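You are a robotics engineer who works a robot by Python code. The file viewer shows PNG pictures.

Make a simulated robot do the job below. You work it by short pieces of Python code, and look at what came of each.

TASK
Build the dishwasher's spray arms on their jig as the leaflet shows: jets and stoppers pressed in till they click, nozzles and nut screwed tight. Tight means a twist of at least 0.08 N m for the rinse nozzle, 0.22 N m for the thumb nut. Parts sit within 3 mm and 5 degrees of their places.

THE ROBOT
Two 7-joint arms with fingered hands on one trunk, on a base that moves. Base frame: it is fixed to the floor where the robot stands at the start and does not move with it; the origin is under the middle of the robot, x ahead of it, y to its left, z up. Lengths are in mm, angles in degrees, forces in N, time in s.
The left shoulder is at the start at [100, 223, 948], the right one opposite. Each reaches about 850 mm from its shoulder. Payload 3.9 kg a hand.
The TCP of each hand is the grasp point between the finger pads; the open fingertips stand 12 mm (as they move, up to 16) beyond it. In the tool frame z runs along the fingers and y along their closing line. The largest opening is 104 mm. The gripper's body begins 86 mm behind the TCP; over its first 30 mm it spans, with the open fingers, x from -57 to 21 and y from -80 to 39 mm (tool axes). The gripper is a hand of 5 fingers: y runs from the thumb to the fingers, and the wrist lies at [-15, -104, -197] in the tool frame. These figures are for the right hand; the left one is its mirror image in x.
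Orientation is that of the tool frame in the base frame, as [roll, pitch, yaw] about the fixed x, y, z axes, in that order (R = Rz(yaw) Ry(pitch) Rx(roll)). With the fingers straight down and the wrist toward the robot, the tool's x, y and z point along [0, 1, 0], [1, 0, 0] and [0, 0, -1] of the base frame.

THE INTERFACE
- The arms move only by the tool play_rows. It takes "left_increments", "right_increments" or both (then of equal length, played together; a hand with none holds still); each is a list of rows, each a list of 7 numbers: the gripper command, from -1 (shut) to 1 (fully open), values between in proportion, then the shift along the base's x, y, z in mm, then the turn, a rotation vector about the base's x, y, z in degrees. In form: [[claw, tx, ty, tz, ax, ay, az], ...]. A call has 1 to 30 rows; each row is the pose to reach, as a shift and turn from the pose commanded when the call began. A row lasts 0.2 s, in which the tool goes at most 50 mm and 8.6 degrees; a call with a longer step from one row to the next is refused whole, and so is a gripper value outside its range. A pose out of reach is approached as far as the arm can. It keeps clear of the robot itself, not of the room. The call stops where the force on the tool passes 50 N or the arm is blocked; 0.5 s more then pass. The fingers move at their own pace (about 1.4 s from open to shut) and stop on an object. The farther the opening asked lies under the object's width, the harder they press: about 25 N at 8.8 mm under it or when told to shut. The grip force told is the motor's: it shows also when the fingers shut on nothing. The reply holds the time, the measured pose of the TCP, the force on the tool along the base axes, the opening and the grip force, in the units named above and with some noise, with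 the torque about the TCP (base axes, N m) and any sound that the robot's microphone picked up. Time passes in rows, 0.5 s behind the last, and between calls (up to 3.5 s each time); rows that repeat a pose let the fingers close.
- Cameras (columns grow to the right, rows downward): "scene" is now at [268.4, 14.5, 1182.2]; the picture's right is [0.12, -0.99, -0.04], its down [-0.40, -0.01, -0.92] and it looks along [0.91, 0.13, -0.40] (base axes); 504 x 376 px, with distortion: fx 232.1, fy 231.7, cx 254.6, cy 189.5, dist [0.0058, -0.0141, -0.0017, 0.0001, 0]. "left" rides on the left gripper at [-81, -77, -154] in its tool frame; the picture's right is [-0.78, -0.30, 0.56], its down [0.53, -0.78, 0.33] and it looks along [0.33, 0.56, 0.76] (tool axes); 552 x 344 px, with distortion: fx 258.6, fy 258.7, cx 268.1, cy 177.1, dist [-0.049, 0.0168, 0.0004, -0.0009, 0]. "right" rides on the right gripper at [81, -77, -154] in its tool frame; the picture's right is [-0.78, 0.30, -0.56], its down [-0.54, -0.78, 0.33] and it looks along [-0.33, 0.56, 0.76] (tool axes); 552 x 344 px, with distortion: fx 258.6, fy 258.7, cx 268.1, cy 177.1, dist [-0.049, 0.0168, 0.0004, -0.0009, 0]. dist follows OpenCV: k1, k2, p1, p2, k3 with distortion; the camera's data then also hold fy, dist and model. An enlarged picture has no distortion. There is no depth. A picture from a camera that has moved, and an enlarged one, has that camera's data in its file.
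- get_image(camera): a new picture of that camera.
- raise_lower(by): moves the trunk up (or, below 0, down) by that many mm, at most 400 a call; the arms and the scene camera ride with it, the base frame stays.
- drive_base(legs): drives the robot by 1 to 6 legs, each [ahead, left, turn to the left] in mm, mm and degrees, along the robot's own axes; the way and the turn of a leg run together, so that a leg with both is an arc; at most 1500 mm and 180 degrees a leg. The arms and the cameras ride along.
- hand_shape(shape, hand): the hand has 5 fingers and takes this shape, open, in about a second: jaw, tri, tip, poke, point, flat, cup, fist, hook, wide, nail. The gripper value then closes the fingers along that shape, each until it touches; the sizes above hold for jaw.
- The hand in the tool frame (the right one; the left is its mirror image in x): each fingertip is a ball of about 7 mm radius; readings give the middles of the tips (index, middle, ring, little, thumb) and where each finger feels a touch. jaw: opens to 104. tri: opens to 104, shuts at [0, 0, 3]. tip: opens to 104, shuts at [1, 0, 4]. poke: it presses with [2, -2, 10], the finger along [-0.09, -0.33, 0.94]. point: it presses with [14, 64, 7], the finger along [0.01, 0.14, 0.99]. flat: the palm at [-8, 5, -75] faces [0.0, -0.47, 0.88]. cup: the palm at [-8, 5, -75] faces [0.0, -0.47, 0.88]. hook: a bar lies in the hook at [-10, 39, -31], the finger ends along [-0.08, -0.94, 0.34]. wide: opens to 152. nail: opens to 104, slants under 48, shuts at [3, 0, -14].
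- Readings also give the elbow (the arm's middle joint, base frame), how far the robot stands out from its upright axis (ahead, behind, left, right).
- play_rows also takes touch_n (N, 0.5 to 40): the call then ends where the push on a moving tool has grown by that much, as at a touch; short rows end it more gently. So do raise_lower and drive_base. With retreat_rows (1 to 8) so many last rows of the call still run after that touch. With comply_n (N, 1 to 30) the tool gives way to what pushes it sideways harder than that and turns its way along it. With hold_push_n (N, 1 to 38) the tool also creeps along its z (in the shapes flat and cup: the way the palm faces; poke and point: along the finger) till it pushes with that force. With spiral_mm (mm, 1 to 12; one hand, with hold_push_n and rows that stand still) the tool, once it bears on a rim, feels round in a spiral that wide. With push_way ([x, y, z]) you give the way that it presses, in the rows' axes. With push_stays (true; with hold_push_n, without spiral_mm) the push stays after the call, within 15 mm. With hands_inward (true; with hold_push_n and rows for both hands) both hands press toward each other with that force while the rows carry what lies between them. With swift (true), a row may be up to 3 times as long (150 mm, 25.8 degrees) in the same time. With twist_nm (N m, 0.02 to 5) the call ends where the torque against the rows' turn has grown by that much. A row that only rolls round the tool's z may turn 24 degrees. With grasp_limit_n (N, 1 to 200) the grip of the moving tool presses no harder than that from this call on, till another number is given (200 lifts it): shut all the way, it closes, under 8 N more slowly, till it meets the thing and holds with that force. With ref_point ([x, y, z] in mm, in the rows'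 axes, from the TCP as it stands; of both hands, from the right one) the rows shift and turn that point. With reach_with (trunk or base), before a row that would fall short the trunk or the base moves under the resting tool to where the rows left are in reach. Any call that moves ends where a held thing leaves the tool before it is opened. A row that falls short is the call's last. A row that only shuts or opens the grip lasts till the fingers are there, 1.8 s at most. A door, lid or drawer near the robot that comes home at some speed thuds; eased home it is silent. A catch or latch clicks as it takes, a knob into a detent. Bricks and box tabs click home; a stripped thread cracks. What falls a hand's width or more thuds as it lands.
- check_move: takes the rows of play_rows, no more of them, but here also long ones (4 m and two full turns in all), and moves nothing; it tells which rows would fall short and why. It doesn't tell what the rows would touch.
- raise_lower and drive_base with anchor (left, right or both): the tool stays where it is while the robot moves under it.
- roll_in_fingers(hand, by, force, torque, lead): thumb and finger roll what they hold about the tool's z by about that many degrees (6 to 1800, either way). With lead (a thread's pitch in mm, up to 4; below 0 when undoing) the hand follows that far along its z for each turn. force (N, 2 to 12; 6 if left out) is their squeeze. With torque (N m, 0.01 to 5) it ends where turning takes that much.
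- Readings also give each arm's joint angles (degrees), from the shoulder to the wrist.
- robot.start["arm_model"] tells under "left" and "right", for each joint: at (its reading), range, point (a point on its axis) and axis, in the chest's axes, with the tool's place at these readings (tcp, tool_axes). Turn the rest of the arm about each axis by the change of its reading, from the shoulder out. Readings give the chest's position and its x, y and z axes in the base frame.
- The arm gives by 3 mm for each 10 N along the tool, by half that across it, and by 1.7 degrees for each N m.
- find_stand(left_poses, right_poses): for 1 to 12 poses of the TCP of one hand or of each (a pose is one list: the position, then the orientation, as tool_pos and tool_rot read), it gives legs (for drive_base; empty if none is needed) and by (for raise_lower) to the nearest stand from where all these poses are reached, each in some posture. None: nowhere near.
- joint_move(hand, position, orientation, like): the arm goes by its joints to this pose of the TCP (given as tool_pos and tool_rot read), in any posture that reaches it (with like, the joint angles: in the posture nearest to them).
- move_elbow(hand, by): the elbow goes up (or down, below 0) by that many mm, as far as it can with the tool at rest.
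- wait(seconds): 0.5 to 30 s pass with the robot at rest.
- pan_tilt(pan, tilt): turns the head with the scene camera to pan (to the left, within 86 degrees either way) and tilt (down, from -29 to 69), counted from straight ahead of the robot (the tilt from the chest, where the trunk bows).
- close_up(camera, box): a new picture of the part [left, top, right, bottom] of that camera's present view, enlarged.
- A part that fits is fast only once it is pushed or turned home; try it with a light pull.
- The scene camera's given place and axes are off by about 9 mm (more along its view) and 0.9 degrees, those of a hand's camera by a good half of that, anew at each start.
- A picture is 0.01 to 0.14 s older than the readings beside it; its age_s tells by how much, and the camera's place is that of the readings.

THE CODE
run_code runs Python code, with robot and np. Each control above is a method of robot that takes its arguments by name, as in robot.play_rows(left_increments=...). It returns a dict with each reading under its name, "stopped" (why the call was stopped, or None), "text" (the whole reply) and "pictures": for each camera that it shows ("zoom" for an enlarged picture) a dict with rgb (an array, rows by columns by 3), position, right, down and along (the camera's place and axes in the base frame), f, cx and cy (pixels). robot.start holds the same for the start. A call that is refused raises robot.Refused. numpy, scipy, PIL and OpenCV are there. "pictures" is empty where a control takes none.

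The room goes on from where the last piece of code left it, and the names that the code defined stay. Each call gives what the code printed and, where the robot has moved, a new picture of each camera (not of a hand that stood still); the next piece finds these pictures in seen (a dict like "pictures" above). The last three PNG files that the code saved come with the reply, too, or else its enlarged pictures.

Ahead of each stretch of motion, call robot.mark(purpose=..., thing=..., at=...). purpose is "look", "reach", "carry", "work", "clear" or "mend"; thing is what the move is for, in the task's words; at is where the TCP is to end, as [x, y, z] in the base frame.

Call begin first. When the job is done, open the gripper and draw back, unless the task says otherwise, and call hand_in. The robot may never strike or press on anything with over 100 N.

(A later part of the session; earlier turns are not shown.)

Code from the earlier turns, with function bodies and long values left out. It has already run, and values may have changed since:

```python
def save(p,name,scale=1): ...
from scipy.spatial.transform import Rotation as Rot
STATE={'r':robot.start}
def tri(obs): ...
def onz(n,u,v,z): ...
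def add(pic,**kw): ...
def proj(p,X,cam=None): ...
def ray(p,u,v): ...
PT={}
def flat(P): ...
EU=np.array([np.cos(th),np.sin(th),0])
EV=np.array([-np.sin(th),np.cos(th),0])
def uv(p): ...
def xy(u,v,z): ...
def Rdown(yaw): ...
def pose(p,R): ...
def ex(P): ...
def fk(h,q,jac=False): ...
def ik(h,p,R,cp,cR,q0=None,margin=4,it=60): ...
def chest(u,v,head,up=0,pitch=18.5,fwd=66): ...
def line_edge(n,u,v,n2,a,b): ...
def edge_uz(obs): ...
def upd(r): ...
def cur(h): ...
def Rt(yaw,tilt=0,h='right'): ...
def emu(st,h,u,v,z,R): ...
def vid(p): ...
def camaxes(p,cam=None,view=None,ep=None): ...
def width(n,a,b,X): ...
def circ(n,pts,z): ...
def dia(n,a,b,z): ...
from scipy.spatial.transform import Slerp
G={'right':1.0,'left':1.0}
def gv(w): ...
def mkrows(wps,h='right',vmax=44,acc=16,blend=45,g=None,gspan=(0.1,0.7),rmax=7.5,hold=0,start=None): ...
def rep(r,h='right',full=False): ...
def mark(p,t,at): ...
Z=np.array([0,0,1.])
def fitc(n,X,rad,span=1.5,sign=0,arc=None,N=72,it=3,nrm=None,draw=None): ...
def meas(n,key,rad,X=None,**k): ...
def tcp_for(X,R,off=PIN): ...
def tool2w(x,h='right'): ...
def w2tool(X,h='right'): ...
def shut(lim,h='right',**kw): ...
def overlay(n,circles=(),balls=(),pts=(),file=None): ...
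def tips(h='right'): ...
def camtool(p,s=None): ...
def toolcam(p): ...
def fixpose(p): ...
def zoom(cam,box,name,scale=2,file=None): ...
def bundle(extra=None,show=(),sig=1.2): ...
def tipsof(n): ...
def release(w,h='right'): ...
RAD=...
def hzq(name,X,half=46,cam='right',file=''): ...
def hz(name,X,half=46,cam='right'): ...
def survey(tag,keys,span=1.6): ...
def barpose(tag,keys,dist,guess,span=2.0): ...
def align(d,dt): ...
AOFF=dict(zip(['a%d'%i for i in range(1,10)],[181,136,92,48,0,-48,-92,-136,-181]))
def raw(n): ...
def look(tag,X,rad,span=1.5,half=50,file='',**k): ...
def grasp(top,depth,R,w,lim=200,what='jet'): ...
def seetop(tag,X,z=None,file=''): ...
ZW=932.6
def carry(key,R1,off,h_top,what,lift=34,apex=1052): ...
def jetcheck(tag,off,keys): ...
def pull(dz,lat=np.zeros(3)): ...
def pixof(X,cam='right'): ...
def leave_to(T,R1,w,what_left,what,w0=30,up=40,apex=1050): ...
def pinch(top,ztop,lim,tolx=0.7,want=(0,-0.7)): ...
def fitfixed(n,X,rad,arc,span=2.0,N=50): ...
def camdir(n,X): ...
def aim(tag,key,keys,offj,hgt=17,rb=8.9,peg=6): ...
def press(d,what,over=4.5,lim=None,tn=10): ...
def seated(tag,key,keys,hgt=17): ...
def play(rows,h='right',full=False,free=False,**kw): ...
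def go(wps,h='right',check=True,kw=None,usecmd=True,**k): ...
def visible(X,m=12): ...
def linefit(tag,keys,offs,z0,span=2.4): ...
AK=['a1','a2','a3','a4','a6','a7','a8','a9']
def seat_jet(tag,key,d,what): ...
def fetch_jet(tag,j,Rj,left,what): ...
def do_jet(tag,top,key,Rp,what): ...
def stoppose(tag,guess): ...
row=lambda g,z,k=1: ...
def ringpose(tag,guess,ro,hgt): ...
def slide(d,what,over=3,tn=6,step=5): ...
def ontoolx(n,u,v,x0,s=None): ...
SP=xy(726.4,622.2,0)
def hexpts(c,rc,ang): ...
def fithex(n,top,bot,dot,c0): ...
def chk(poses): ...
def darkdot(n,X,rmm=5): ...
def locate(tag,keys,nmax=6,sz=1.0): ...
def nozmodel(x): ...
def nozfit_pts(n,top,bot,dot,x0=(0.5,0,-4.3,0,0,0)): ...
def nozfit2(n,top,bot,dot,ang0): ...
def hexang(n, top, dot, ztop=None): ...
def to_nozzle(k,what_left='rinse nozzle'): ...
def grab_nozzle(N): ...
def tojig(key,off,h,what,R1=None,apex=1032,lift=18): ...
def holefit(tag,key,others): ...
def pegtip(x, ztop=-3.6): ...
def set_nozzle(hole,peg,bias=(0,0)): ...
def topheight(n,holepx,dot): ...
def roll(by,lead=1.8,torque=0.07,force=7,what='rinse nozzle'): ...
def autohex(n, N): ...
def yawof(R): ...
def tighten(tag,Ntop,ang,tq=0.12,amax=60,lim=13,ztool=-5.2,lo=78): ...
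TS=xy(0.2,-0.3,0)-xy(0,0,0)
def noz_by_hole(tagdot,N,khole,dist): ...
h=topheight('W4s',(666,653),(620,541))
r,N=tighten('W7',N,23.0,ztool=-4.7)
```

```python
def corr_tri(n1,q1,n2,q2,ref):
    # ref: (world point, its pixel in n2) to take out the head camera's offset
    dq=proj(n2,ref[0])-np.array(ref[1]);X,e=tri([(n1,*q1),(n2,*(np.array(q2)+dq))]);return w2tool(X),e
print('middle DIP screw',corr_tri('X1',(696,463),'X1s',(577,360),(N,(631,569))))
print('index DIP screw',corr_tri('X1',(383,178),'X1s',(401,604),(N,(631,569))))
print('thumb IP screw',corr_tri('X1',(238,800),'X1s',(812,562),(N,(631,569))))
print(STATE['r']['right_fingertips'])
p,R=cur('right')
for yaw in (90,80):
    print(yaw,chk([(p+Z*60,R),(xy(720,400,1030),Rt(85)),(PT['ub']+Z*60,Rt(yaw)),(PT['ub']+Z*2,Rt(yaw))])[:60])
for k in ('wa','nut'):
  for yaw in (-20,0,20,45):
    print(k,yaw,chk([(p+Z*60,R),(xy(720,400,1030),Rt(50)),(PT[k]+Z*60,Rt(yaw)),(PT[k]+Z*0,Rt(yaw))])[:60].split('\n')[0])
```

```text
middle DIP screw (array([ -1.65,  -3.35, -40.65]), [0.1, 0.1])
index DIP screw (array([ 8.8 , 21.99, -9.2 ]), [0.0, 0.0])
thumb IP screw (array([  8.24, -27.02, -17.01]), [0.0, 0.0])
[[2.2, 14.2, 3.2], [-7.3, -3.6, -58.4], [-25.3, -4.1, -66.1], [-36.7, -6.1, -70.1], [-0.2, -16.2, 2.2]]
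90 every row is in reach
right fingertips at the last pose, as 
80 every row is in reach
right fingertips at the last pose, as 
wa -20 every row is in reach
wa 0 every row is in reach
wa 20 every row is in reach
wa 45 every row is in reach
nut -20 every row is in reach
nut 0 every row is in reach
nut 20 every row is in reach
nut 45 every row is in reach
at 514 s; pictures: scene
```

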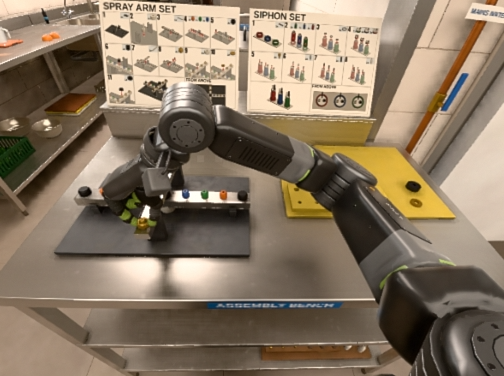

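```python
p,R=cur('right');R1=Rt(85);T=tcp_for(PT['ub']+TS,R1,[0,0,0]);T[2]=905.0;a,b=uv(p),uv(T)
mark('clear','rinse nozzle',p+Z*35);release(31);mark('reach','upper bush',T)
S=Slerp([0,1],Rot.concatenate([R,R1]))
wp=[(p*[1,1,0]+Z*1038,R,26),(xy(700,430,1030),S(0.5),120),(T+Z*66,R1,38),(T,R1)]
r=go(wp,g=gv(38),gspan=(0.3,0.6),hold=2,acc=13)
for k,v in {'hn1':(793.2,202.5),'hn2':(793.15,157.5),'hn3':(793.0,112.5),'hn4':(792.95,67.45)}.items():PT[k]=xy(*v,901.4);RAD[k]=4.4
t=locate('X2',['hn1','hn2','hn3','hn4','h2','hj3','hj2'],sz=2)
U=look('X2u',PT['ub']+t,6.5,span=2.5);print(w2tool(U))
hzq('X2',U-Z*4,60);overlay('X2',balls=tips(),circles=[(U,6.5,'lime'),(U,13,'lime')],file='a.png')
zoom('scene',[300,150,384,205],'X2s',2.5,'b.png')
```

```text
meas-cmd [-0.96 -0.3  -0.3 ]
t=516.0 uvz [606.09 622.85 985.  ] rot [179.9, 0.2, 168.3] F [-0.5, -0.8, 0.3] T [-0.01, 0.0, -0.02] gap 32.3 gf 0.1 stop: None {'left_mean force': [0.05, 0.2, -0.06], 'right_mean force': [0.66, 0.26, 0.09], "right joints allow a turn about the tool's z of": [190.0, -170.0]}
  meas-cmd [-0.6   1.52  0.9 ]
t=520.6 uvz [834.62 154.46 905.9 ] rot [179.6, 0.1, 163.2] F [0.7, 0.0, -1.0] T [0.0, 0.01, -0.01] gap 37.4 gf 0.0 stop: None {'left_mean force': [0.0, -0.05, -0.06], 'right_mean force': [0.06, 0.12, -0.03], "right joints allow a turn about the tool's z of": [150.0, -40.0]}
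  tips [0.7, 26.0, 4.6] [0.0, -27.1, 3.0] q [51.1, 80.7, -37.6, 67.7, 116.4, -84.0, -73.1] elbow [ 540.99    6.64 1077.2 ] chest [278.1, 385.0, 1114.9]
  skip hn1 5.0 0.02
  skip hn2 5.0 0.02
  skip hn3 4.99 0.02
  locate [1.17 0.55 0.32] ['h2', 'hj3', 'hj2'] res 0.8
  X2u [836.26 153.77 901.32] d [ 0.07 -0.01] dia 13.14 res 0.02
[-1.68 -0.57  4.58]
at 521 s; pictures: scene, right, a.png, b.png
```

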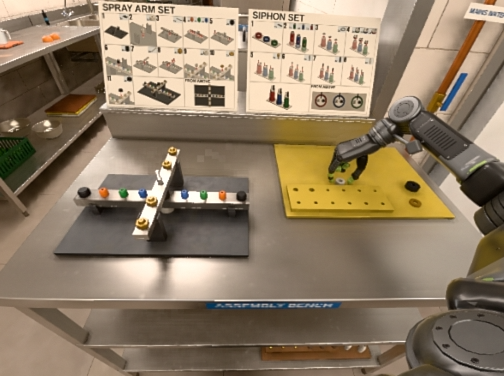

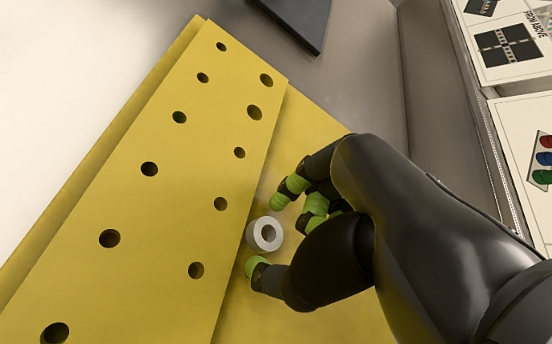

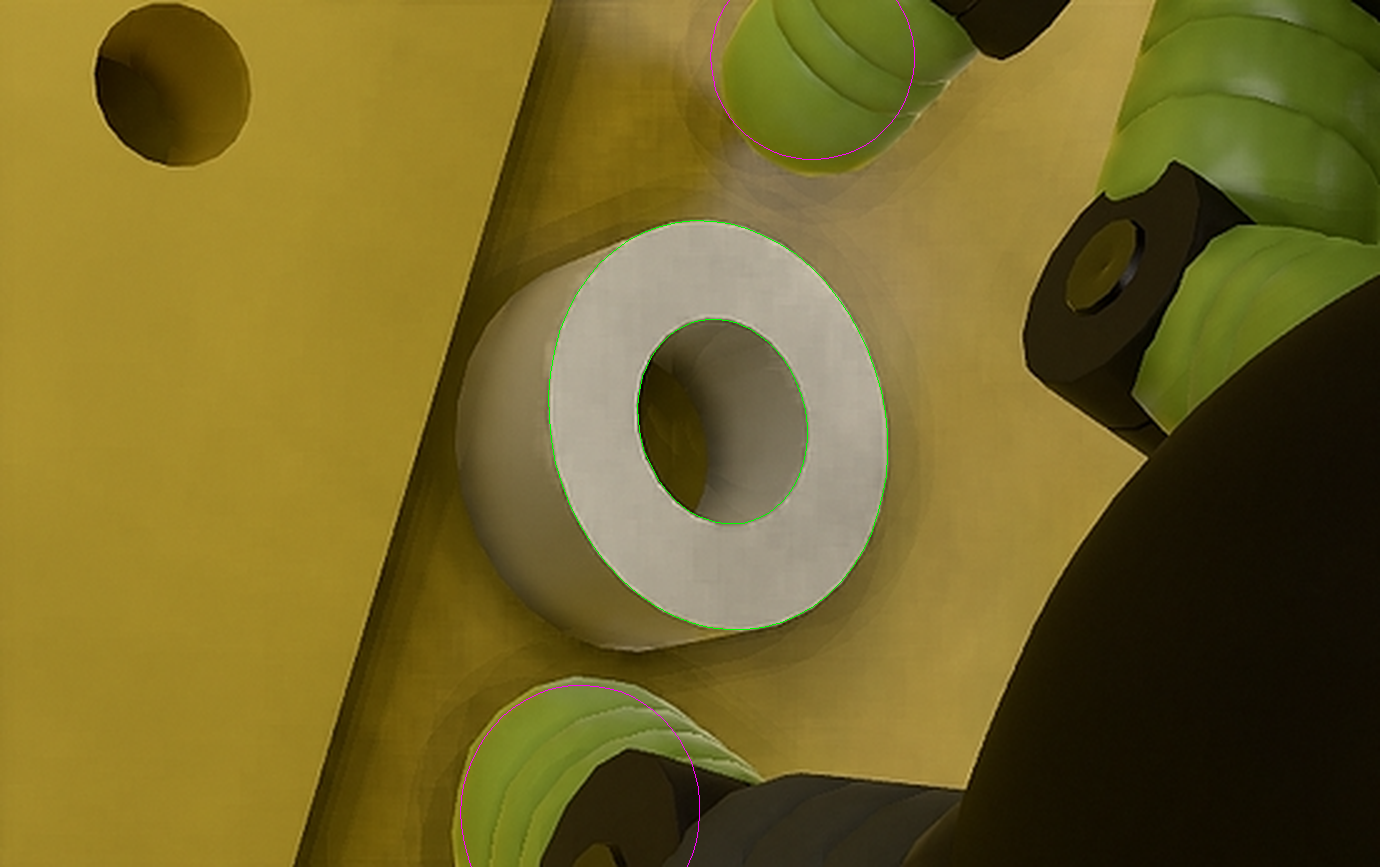

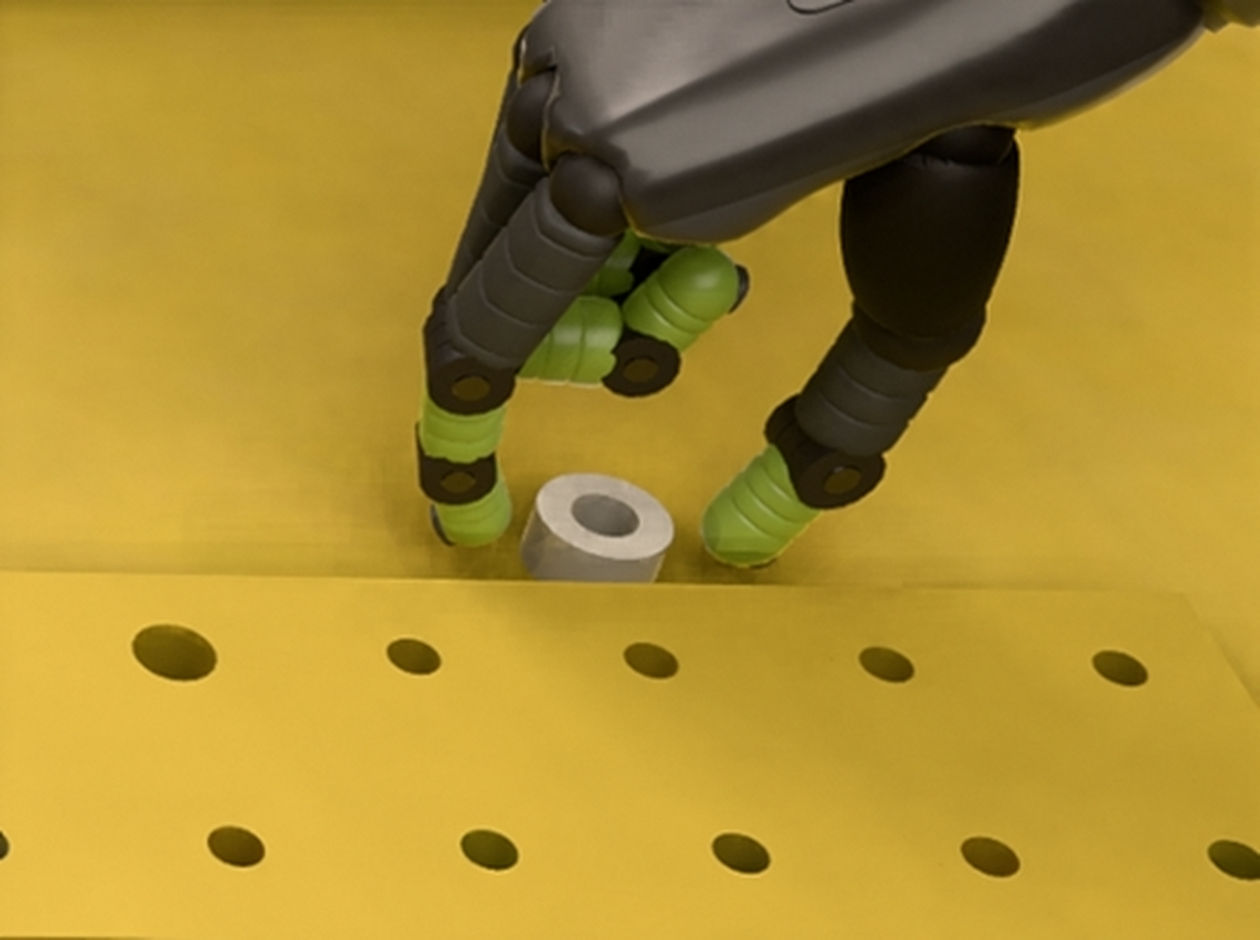

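```python
for k in ['hn1','hn2','hn3','hn4']:RAD[k]=5.0
p,R=cur('right');d=R.apply([-1.6,-0.2,3.0]);mark('reach','upper bush',p+d)
r=play([[G['right'],*map(float,d*0.7),0,0,0]]+[[G['right'],*map(float,d),0,0,0]]*2+[[-1,*map(float,d),0,0,0]],full=True,grasp_limit_n=7)
t=locate('X3',['hn1','hn2','hn3','h2','hj3','hj2'],sz=2)
U=look('X3u',PT['ub']+t,6.5,span=2.5);print(w2tool(U))
hzq('X3',U-Z*4,60);overlay('X3',balls=tips(),circles=[(U,6.5,'lime'),(U,13,'lime')],file='a.png')
```

```text
meas-cmd [0.22 0.29 0.25]
t=522.8 uvz [836.72 153.67 902.7 ] rot [179.6, 0.1, 163.2] F [0.1, 0.3, 0.0] T [0.01, 0.01, 0.0] gap 20.5 gf 6.7 stop: None {'left_mean force': [0.12, 0.08, -0.02], 'right_mean force': [0.16, -0.01, -0.13], 'right_touch': [[-0.2, 10.9, 4.6], None, None, None, [1.0, -13.8, 2.6]], "right joints allow a turn about the tool's z of": [150.0, -40.0]}
  tips [-0.3, 15.8, 3.6] [-0.5, -18.8, 3.6] q [51.1, 80.3, -37.6, 67.1, 116.2, -84.0, -73.5] elbow [ 538.81    4.86 1077.6 ] chest [278.1, 385.0, 1114.9]
  locate [ 1.59  0.15 -0.04] ['hn1', 'hn2', 'hn3', 'h2', 'hj3', 'hj2'] res 1.0
  X3u [836.97 152.37 900.95] d [ 0.36 -1.01] dia 13.23 res 0.03
[-0.36 -1.28  1.74]
at 523 s; pictures: scene, right, a.png
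```

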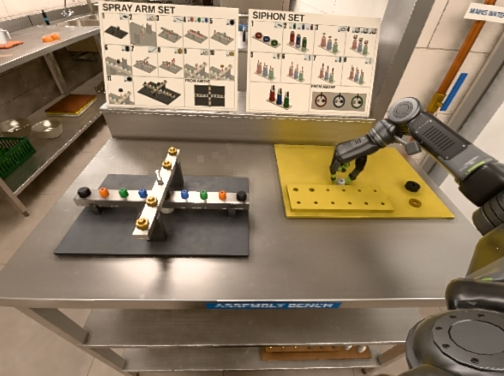

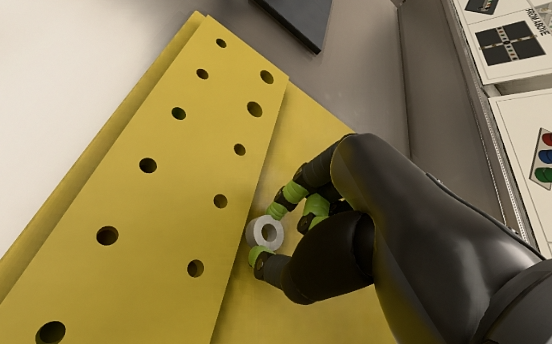

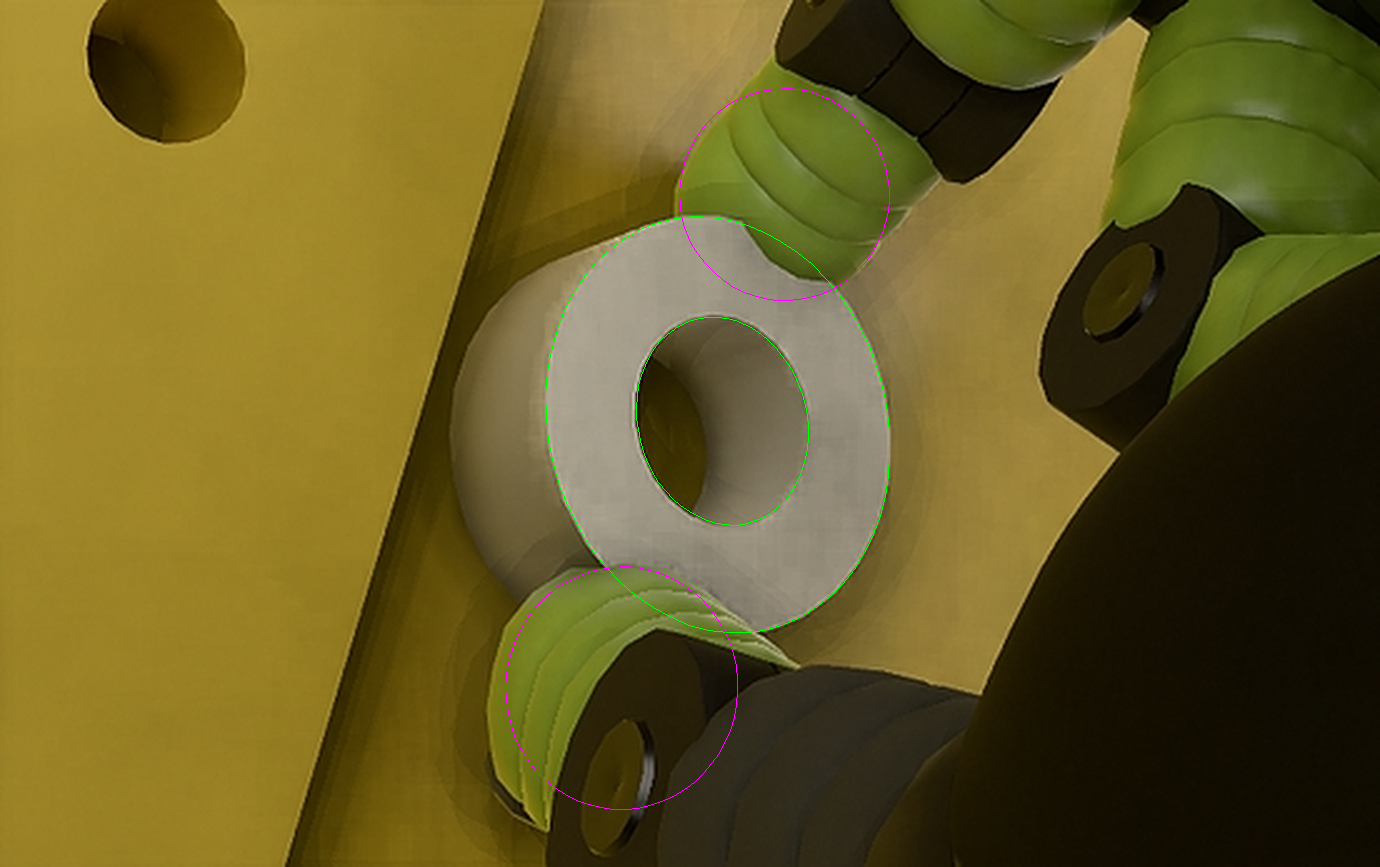

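```python
p,R=cur('right');R1=Rt(86);UB=w2tool(U);T=tcp_for(SP*[1,1,0]+xy(0.8,-0.3,0)-xy(0,0,0),R1,[UB[0],UB[1],0])+Z*1032
mark('carry','upper bush',T*[1,1,0]+Z*987)
r=go([(p+Z*60,R,32),(xy(780,400,1040),R1,120),(T+Z*22,R1,22),(T,R1)],hold=2)
U=look('X4u',tool2w(UB),6.5,span=2.0);print(w2tool(U))
hzq('X4',U-Z*20,60,file='a.png')
zoom('scene',[120,140,204,195],'X4s',2.5,'b.png')
Hh=linefit('X5',AK[1:-1],AOFF,ZW+0.6);print(uv(Hh['a5']))
```

```text
meas-cmd [0.04 0.27 0.1 ]
t=526.9 uvz [ 726.97  623.47 1032.1 ] rot [-179.7, 0.2, 164.3] F [0.6, 0.6, 0.3] T [0.0, -0.01, 0.02] gap 20.3 gf 7.2 stop: None {'left_mean force': [-0.13, -0.08, 0.09], 'right_mean force': [-0.24, -0.13, -0.11], 'right_touch': [[0.1, 10.8, 3.0], None, None, None, [1.0, -12.8, 2.9]], "right joints allow a turn about the tool's z of": [170.0, -70.0]}
  tips [-0.3, 15.8, 3.6] [-0.5, -18.8, 3.6] q [84.6, 29.1, -50.7, 85.9, 80.7, -86.1, -6.7] elbow [ 659.24  268.05 1072.2 ] chest [278.1, 387.5, 1115.4]
  X4u [ 727.35  622.17 1030.37] d [0.11 0.01] dia 13.17 res 0.02
[-0.46 -1.26  1.74]
  line shift [ 1.22 -1.36  0.51] turn 0.07 n 4 res 0.3
[727.52 620.84 933.71]
at 527 s; pictures: scene, right, a.png, b.png
```

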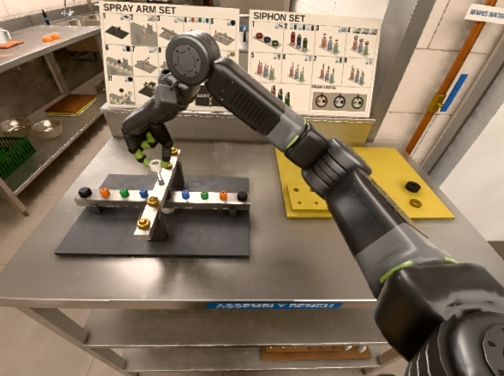

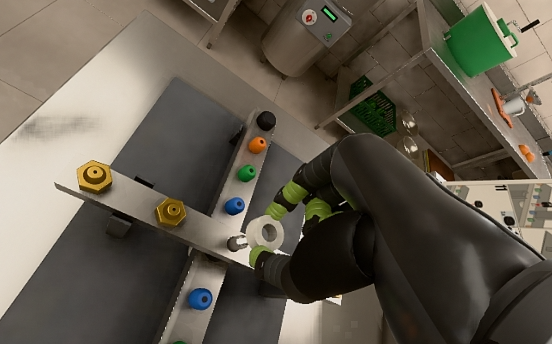

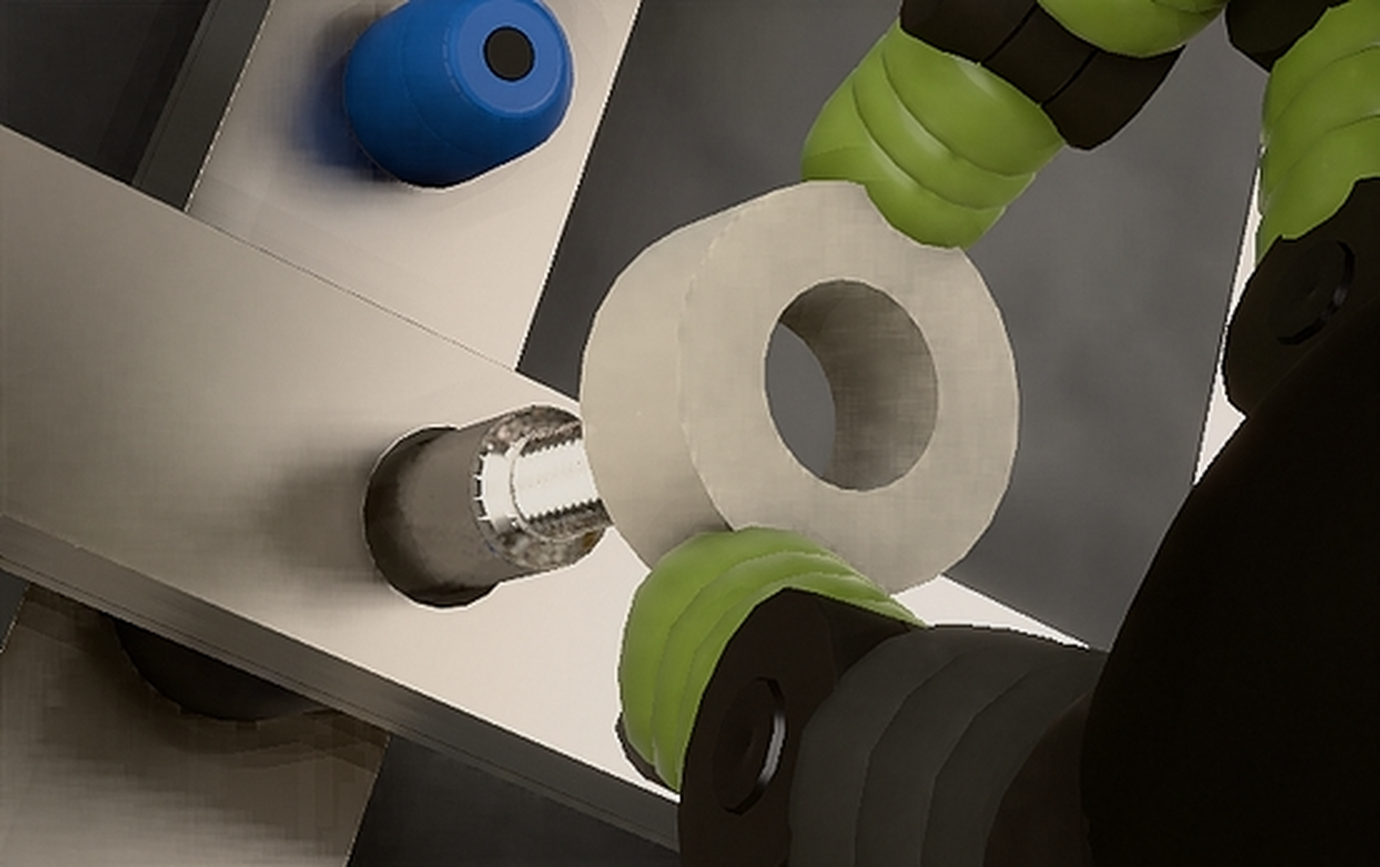

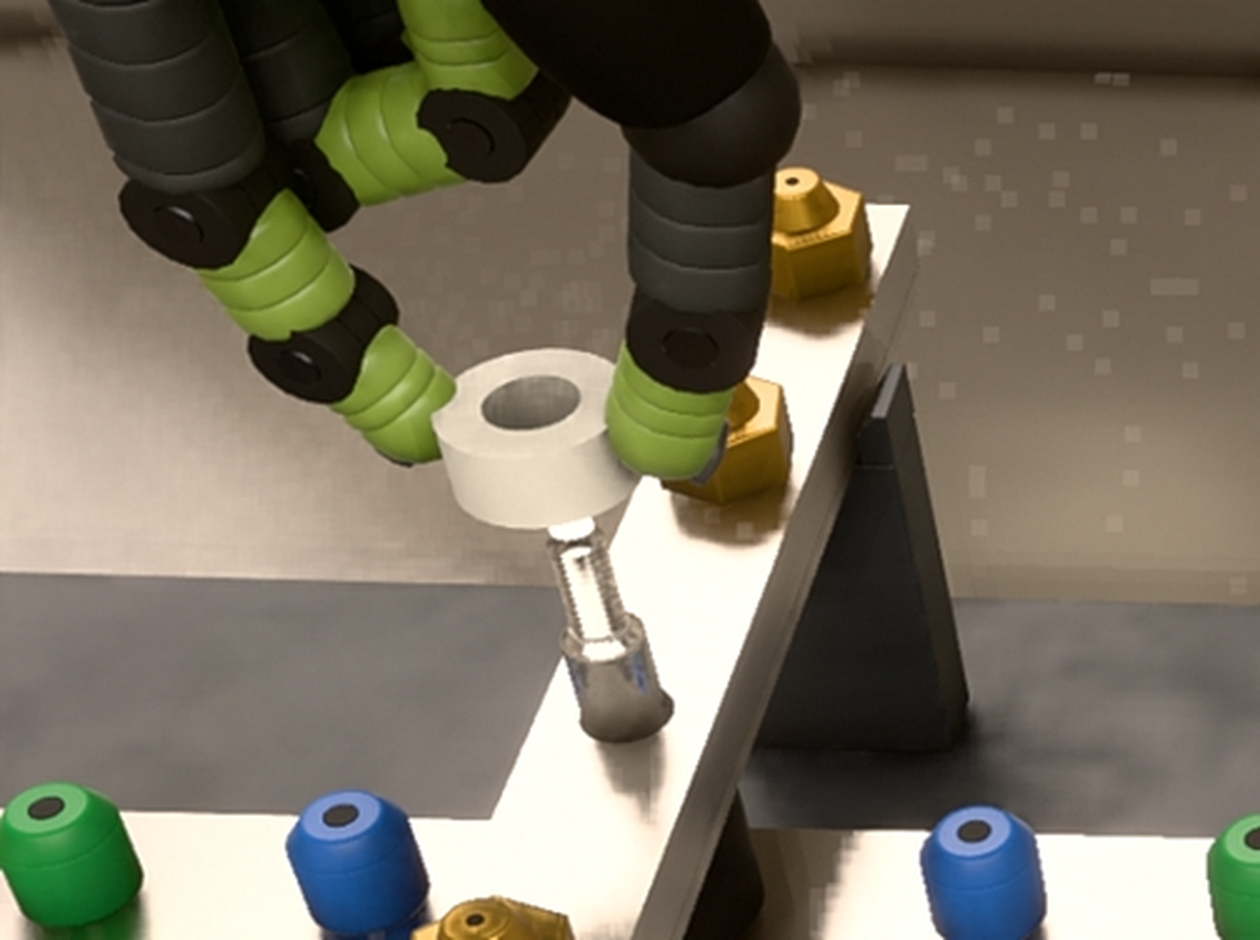

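```python
S0=Hh['a5']*[1,1,0]
overlay('X4',circles=[(S0+Z*973.8,6,'lime'),(S0+Z*988.5,6,'lime'),(S0+Z*990,4,'red'),(S0+Z*1008,4,'red'),(U-Z*12,13,'cyan'),(U,13,'cyan')],file='a.png')
```

```text
at 527 s; pictures: a.png
```

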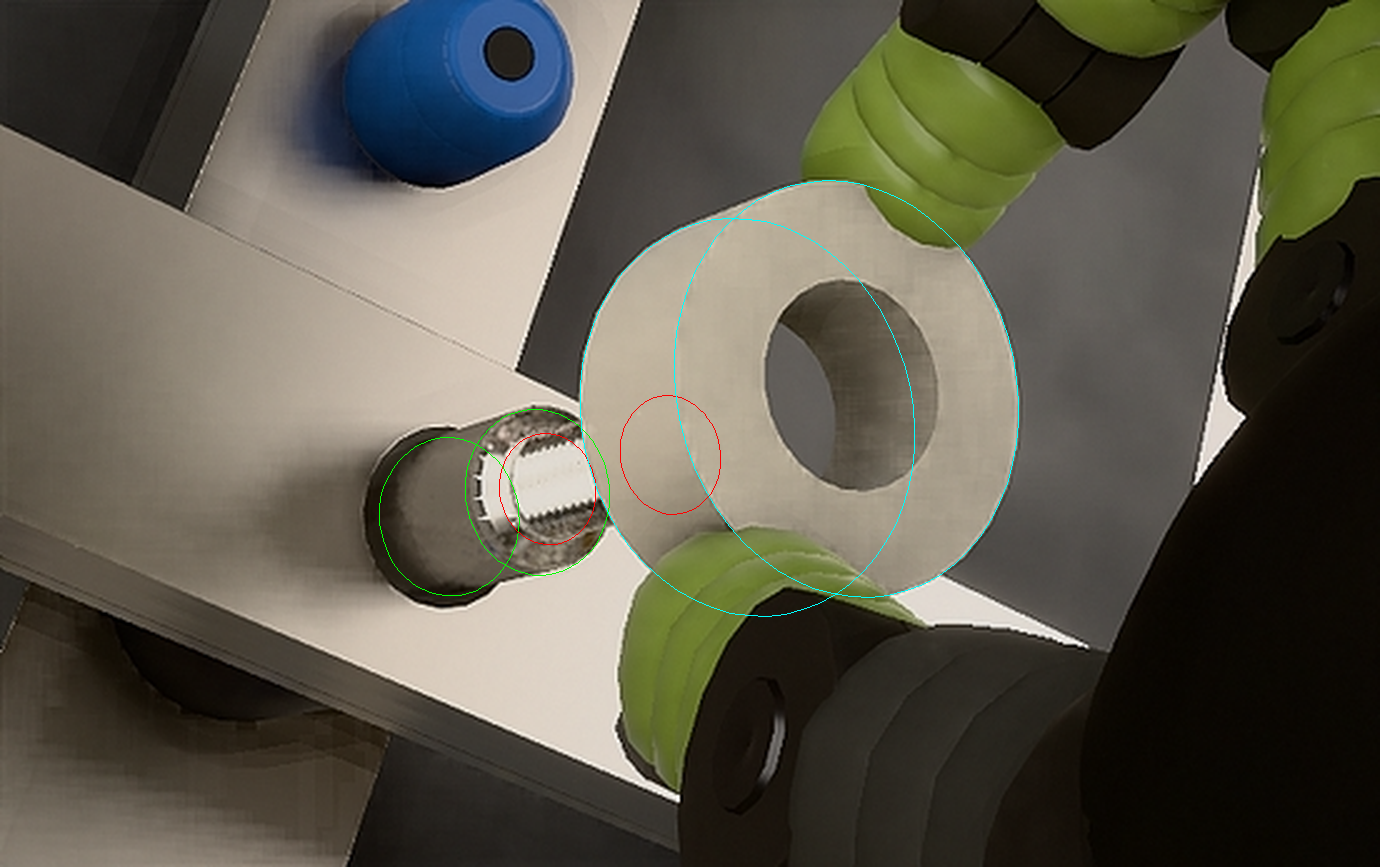

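```python
d=(S0-U)*[1,1,0]-EV*0.15;d[2]=-(U[2]-12-973.8);print(uv(d))
r=slide(d,'upper bush',over=3,tn=3)
zoom('scene',[120,140,204,195],'X6s',2.5,'b.png')
hzq('X6',tool2w(UB)-Z*4,60,file='a.png')
```

```text
[  0.17  -1.48 -44.57]
  meas-cmd [0. 0. 0.]
t=529.4 uvz [ 728.63  622.39 1002.6 ] rot [-179.7, 0.1, 164.3] F [0.4, 0.3, 0.3] T [-0.02, -0.01, 0.01] gap 19.5 gf 6.6 stop: stopped in row 10 (right hand): the force on the tool changed by as much as was asked; the commanded pose now lies on the row's line, as far along as the tool got {'right_touch': [[-0.6, 11.4, 3.7], None, None, None, [0.7, -12.7, 3.0]], "right joints allow a turn about the tool's z of": [180.0, -80.0], 'stopped in row 10 (right hand)': "the force on the tool changed by as much as was asked; the commanded pose now lies on the row's line, as far along as the tool got"}
  tips [-0.3, 15.8, 3.6] [-0.3, -18.1, 3.3] q [82.2, 30.9, -52.6, 87.9, 80.3, -82.9, -6.9] elbow [ 661.37  260.22 1055.9 ] chest [280.3, 388.6, 1113.8]
at 529 s; pictures: scene, right, b.png, a.png
```

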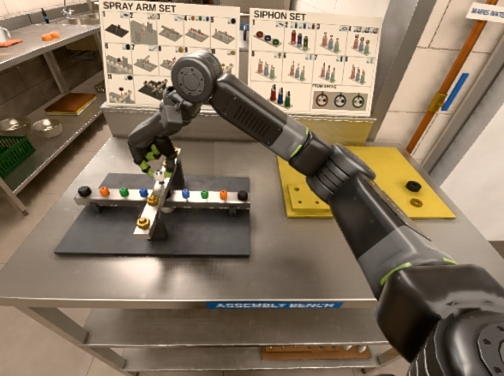

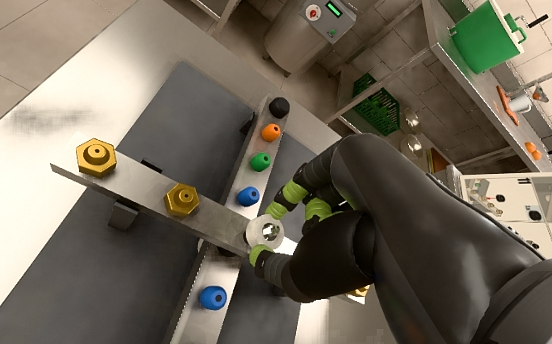

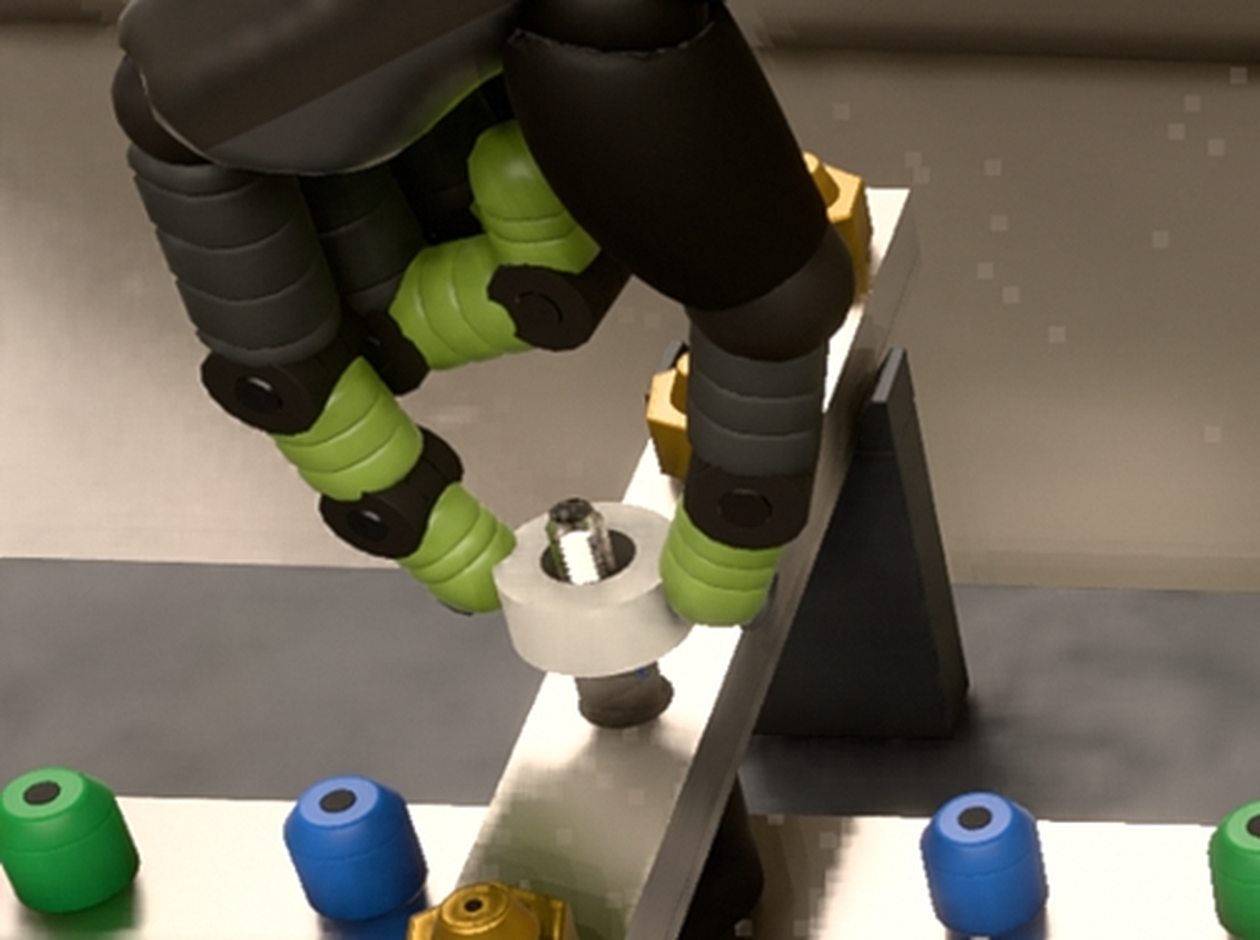

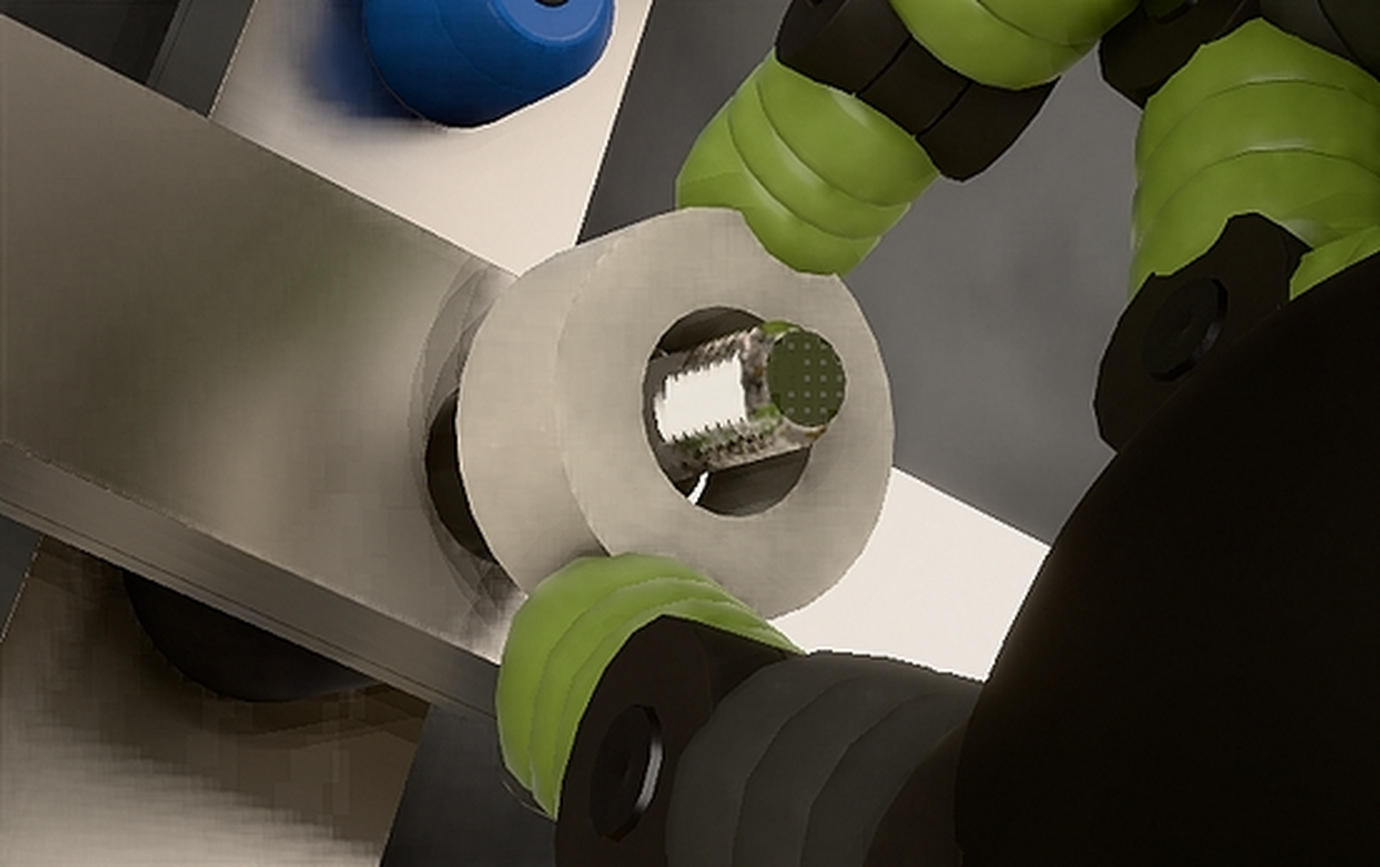

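```python
Hh=linefit('X7',AK[1:-1],AOFF,ZW+0.6);S0=Hh['a5']*[1,1,0];print(uv(Hh['a5']))
n='X6';U,e=fitfixed(n,tool2w(UB),13,(camdir(n,tool2w(UB))+100,camdir(n,tool2w(UB))+260),span=2.0);print(uv(U),w2tool(U),e)
U2,rad,e=fitc(n,U,6.6,span=1.2);print(uv(U2),rad,e)
for z in (1008,1009,1010,1011):print(z,uv(onz(n,805,378,z)))
overlay(n,circles=[(U2,6.6,'lime'),(U2,13,'lime'),(U2-Z*12,13,'cyan'),(S0+Z*1009.5,3,'red'),(S0+Z*973.8,6,'red')],file='a.png')
```

```text
line shift [ 2.14 -0.36  1.54] turn 0.04 n 4 res 0.5
[728.44 621.84 934.74]
[ 728.92  621.83 1000.87] [-0.32 -0.53  1.73] 0.04748145502936563
[ 729.11  621.86 1000.87] 6.565913618918079 0.039174475452522506
1008 [ 729.68  623.   1008.  ]
1009 [ 729.09  622.56 1009.  ]
1010 [ 728.5   622.11 1010.  ]
1011 [ 727.91  621.67 1011.  ]
at 529 s; pictures: a.png
```

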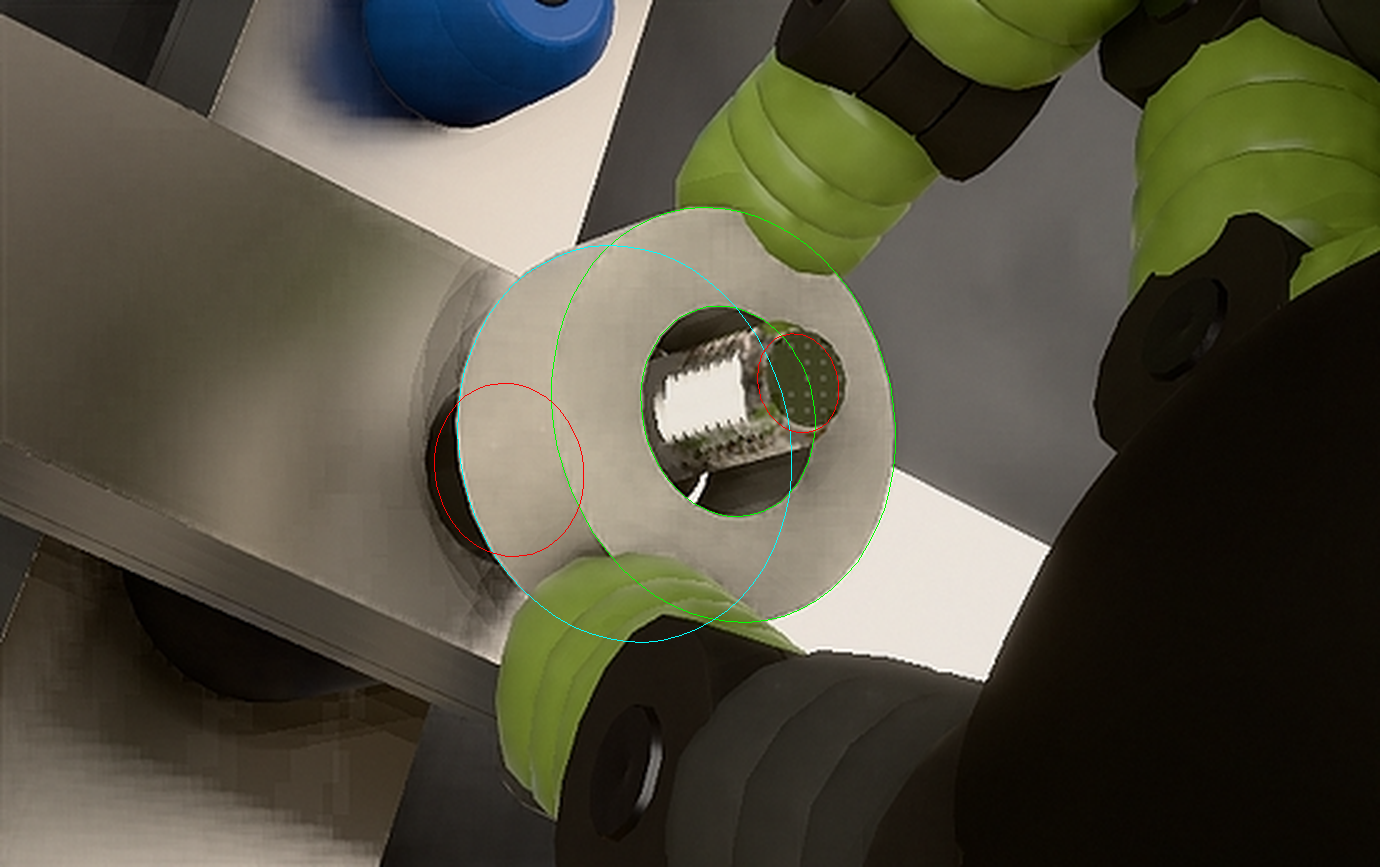

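```python
d=-EU*0.6+EV*0.0-Z*14.2
r=slide(d,'upper bush',over=3,tn=4,step=3)
zoom('scene',[120,140,204,195],'X8s',2.5,'b.png')
hzq('X8',tool2w(UB)-Z*4,60,file='a.png')
```

```text
meas-cmd [0. 0. 0.]
t=530.7 uvz [ 727.54  620.73 1000.2 ] rot [-180.0, 0.1, 164.2] F [0.4, 1.2, 0.3] T [0.08, 0.02, -0.04] gap 20.0 gf 6.4 stop: stopped in row 4 (right hand): the force on the tool changed by as much as was asked; the commanded pose now lies on the row's line, as far along as the tool got {'right_touch': [[0.0, 11.7, 3.7], None, None, None, [0.6, -13.6, 2.7]], "right joints allow a turn about the tool's z of": [180.0, -80.0], 'stopped in row 4 (right hand)': "the force on the tool changed by as much as was asked; the commanded pose now lies on the row's line, as far along as the tool got"}
  tips [-0.3, 15.8, 3.6] [-0.3, -18.1, 3.3] q [81.9, 31.0, -52.4, 88.4, 80.1, -82.6, -6.8] elbow [ 658.45  260.03 1056.8 ] chest [280.1, 388.5, 1113.8]
at 531 s; pictures: scene, b.png, a.png
```

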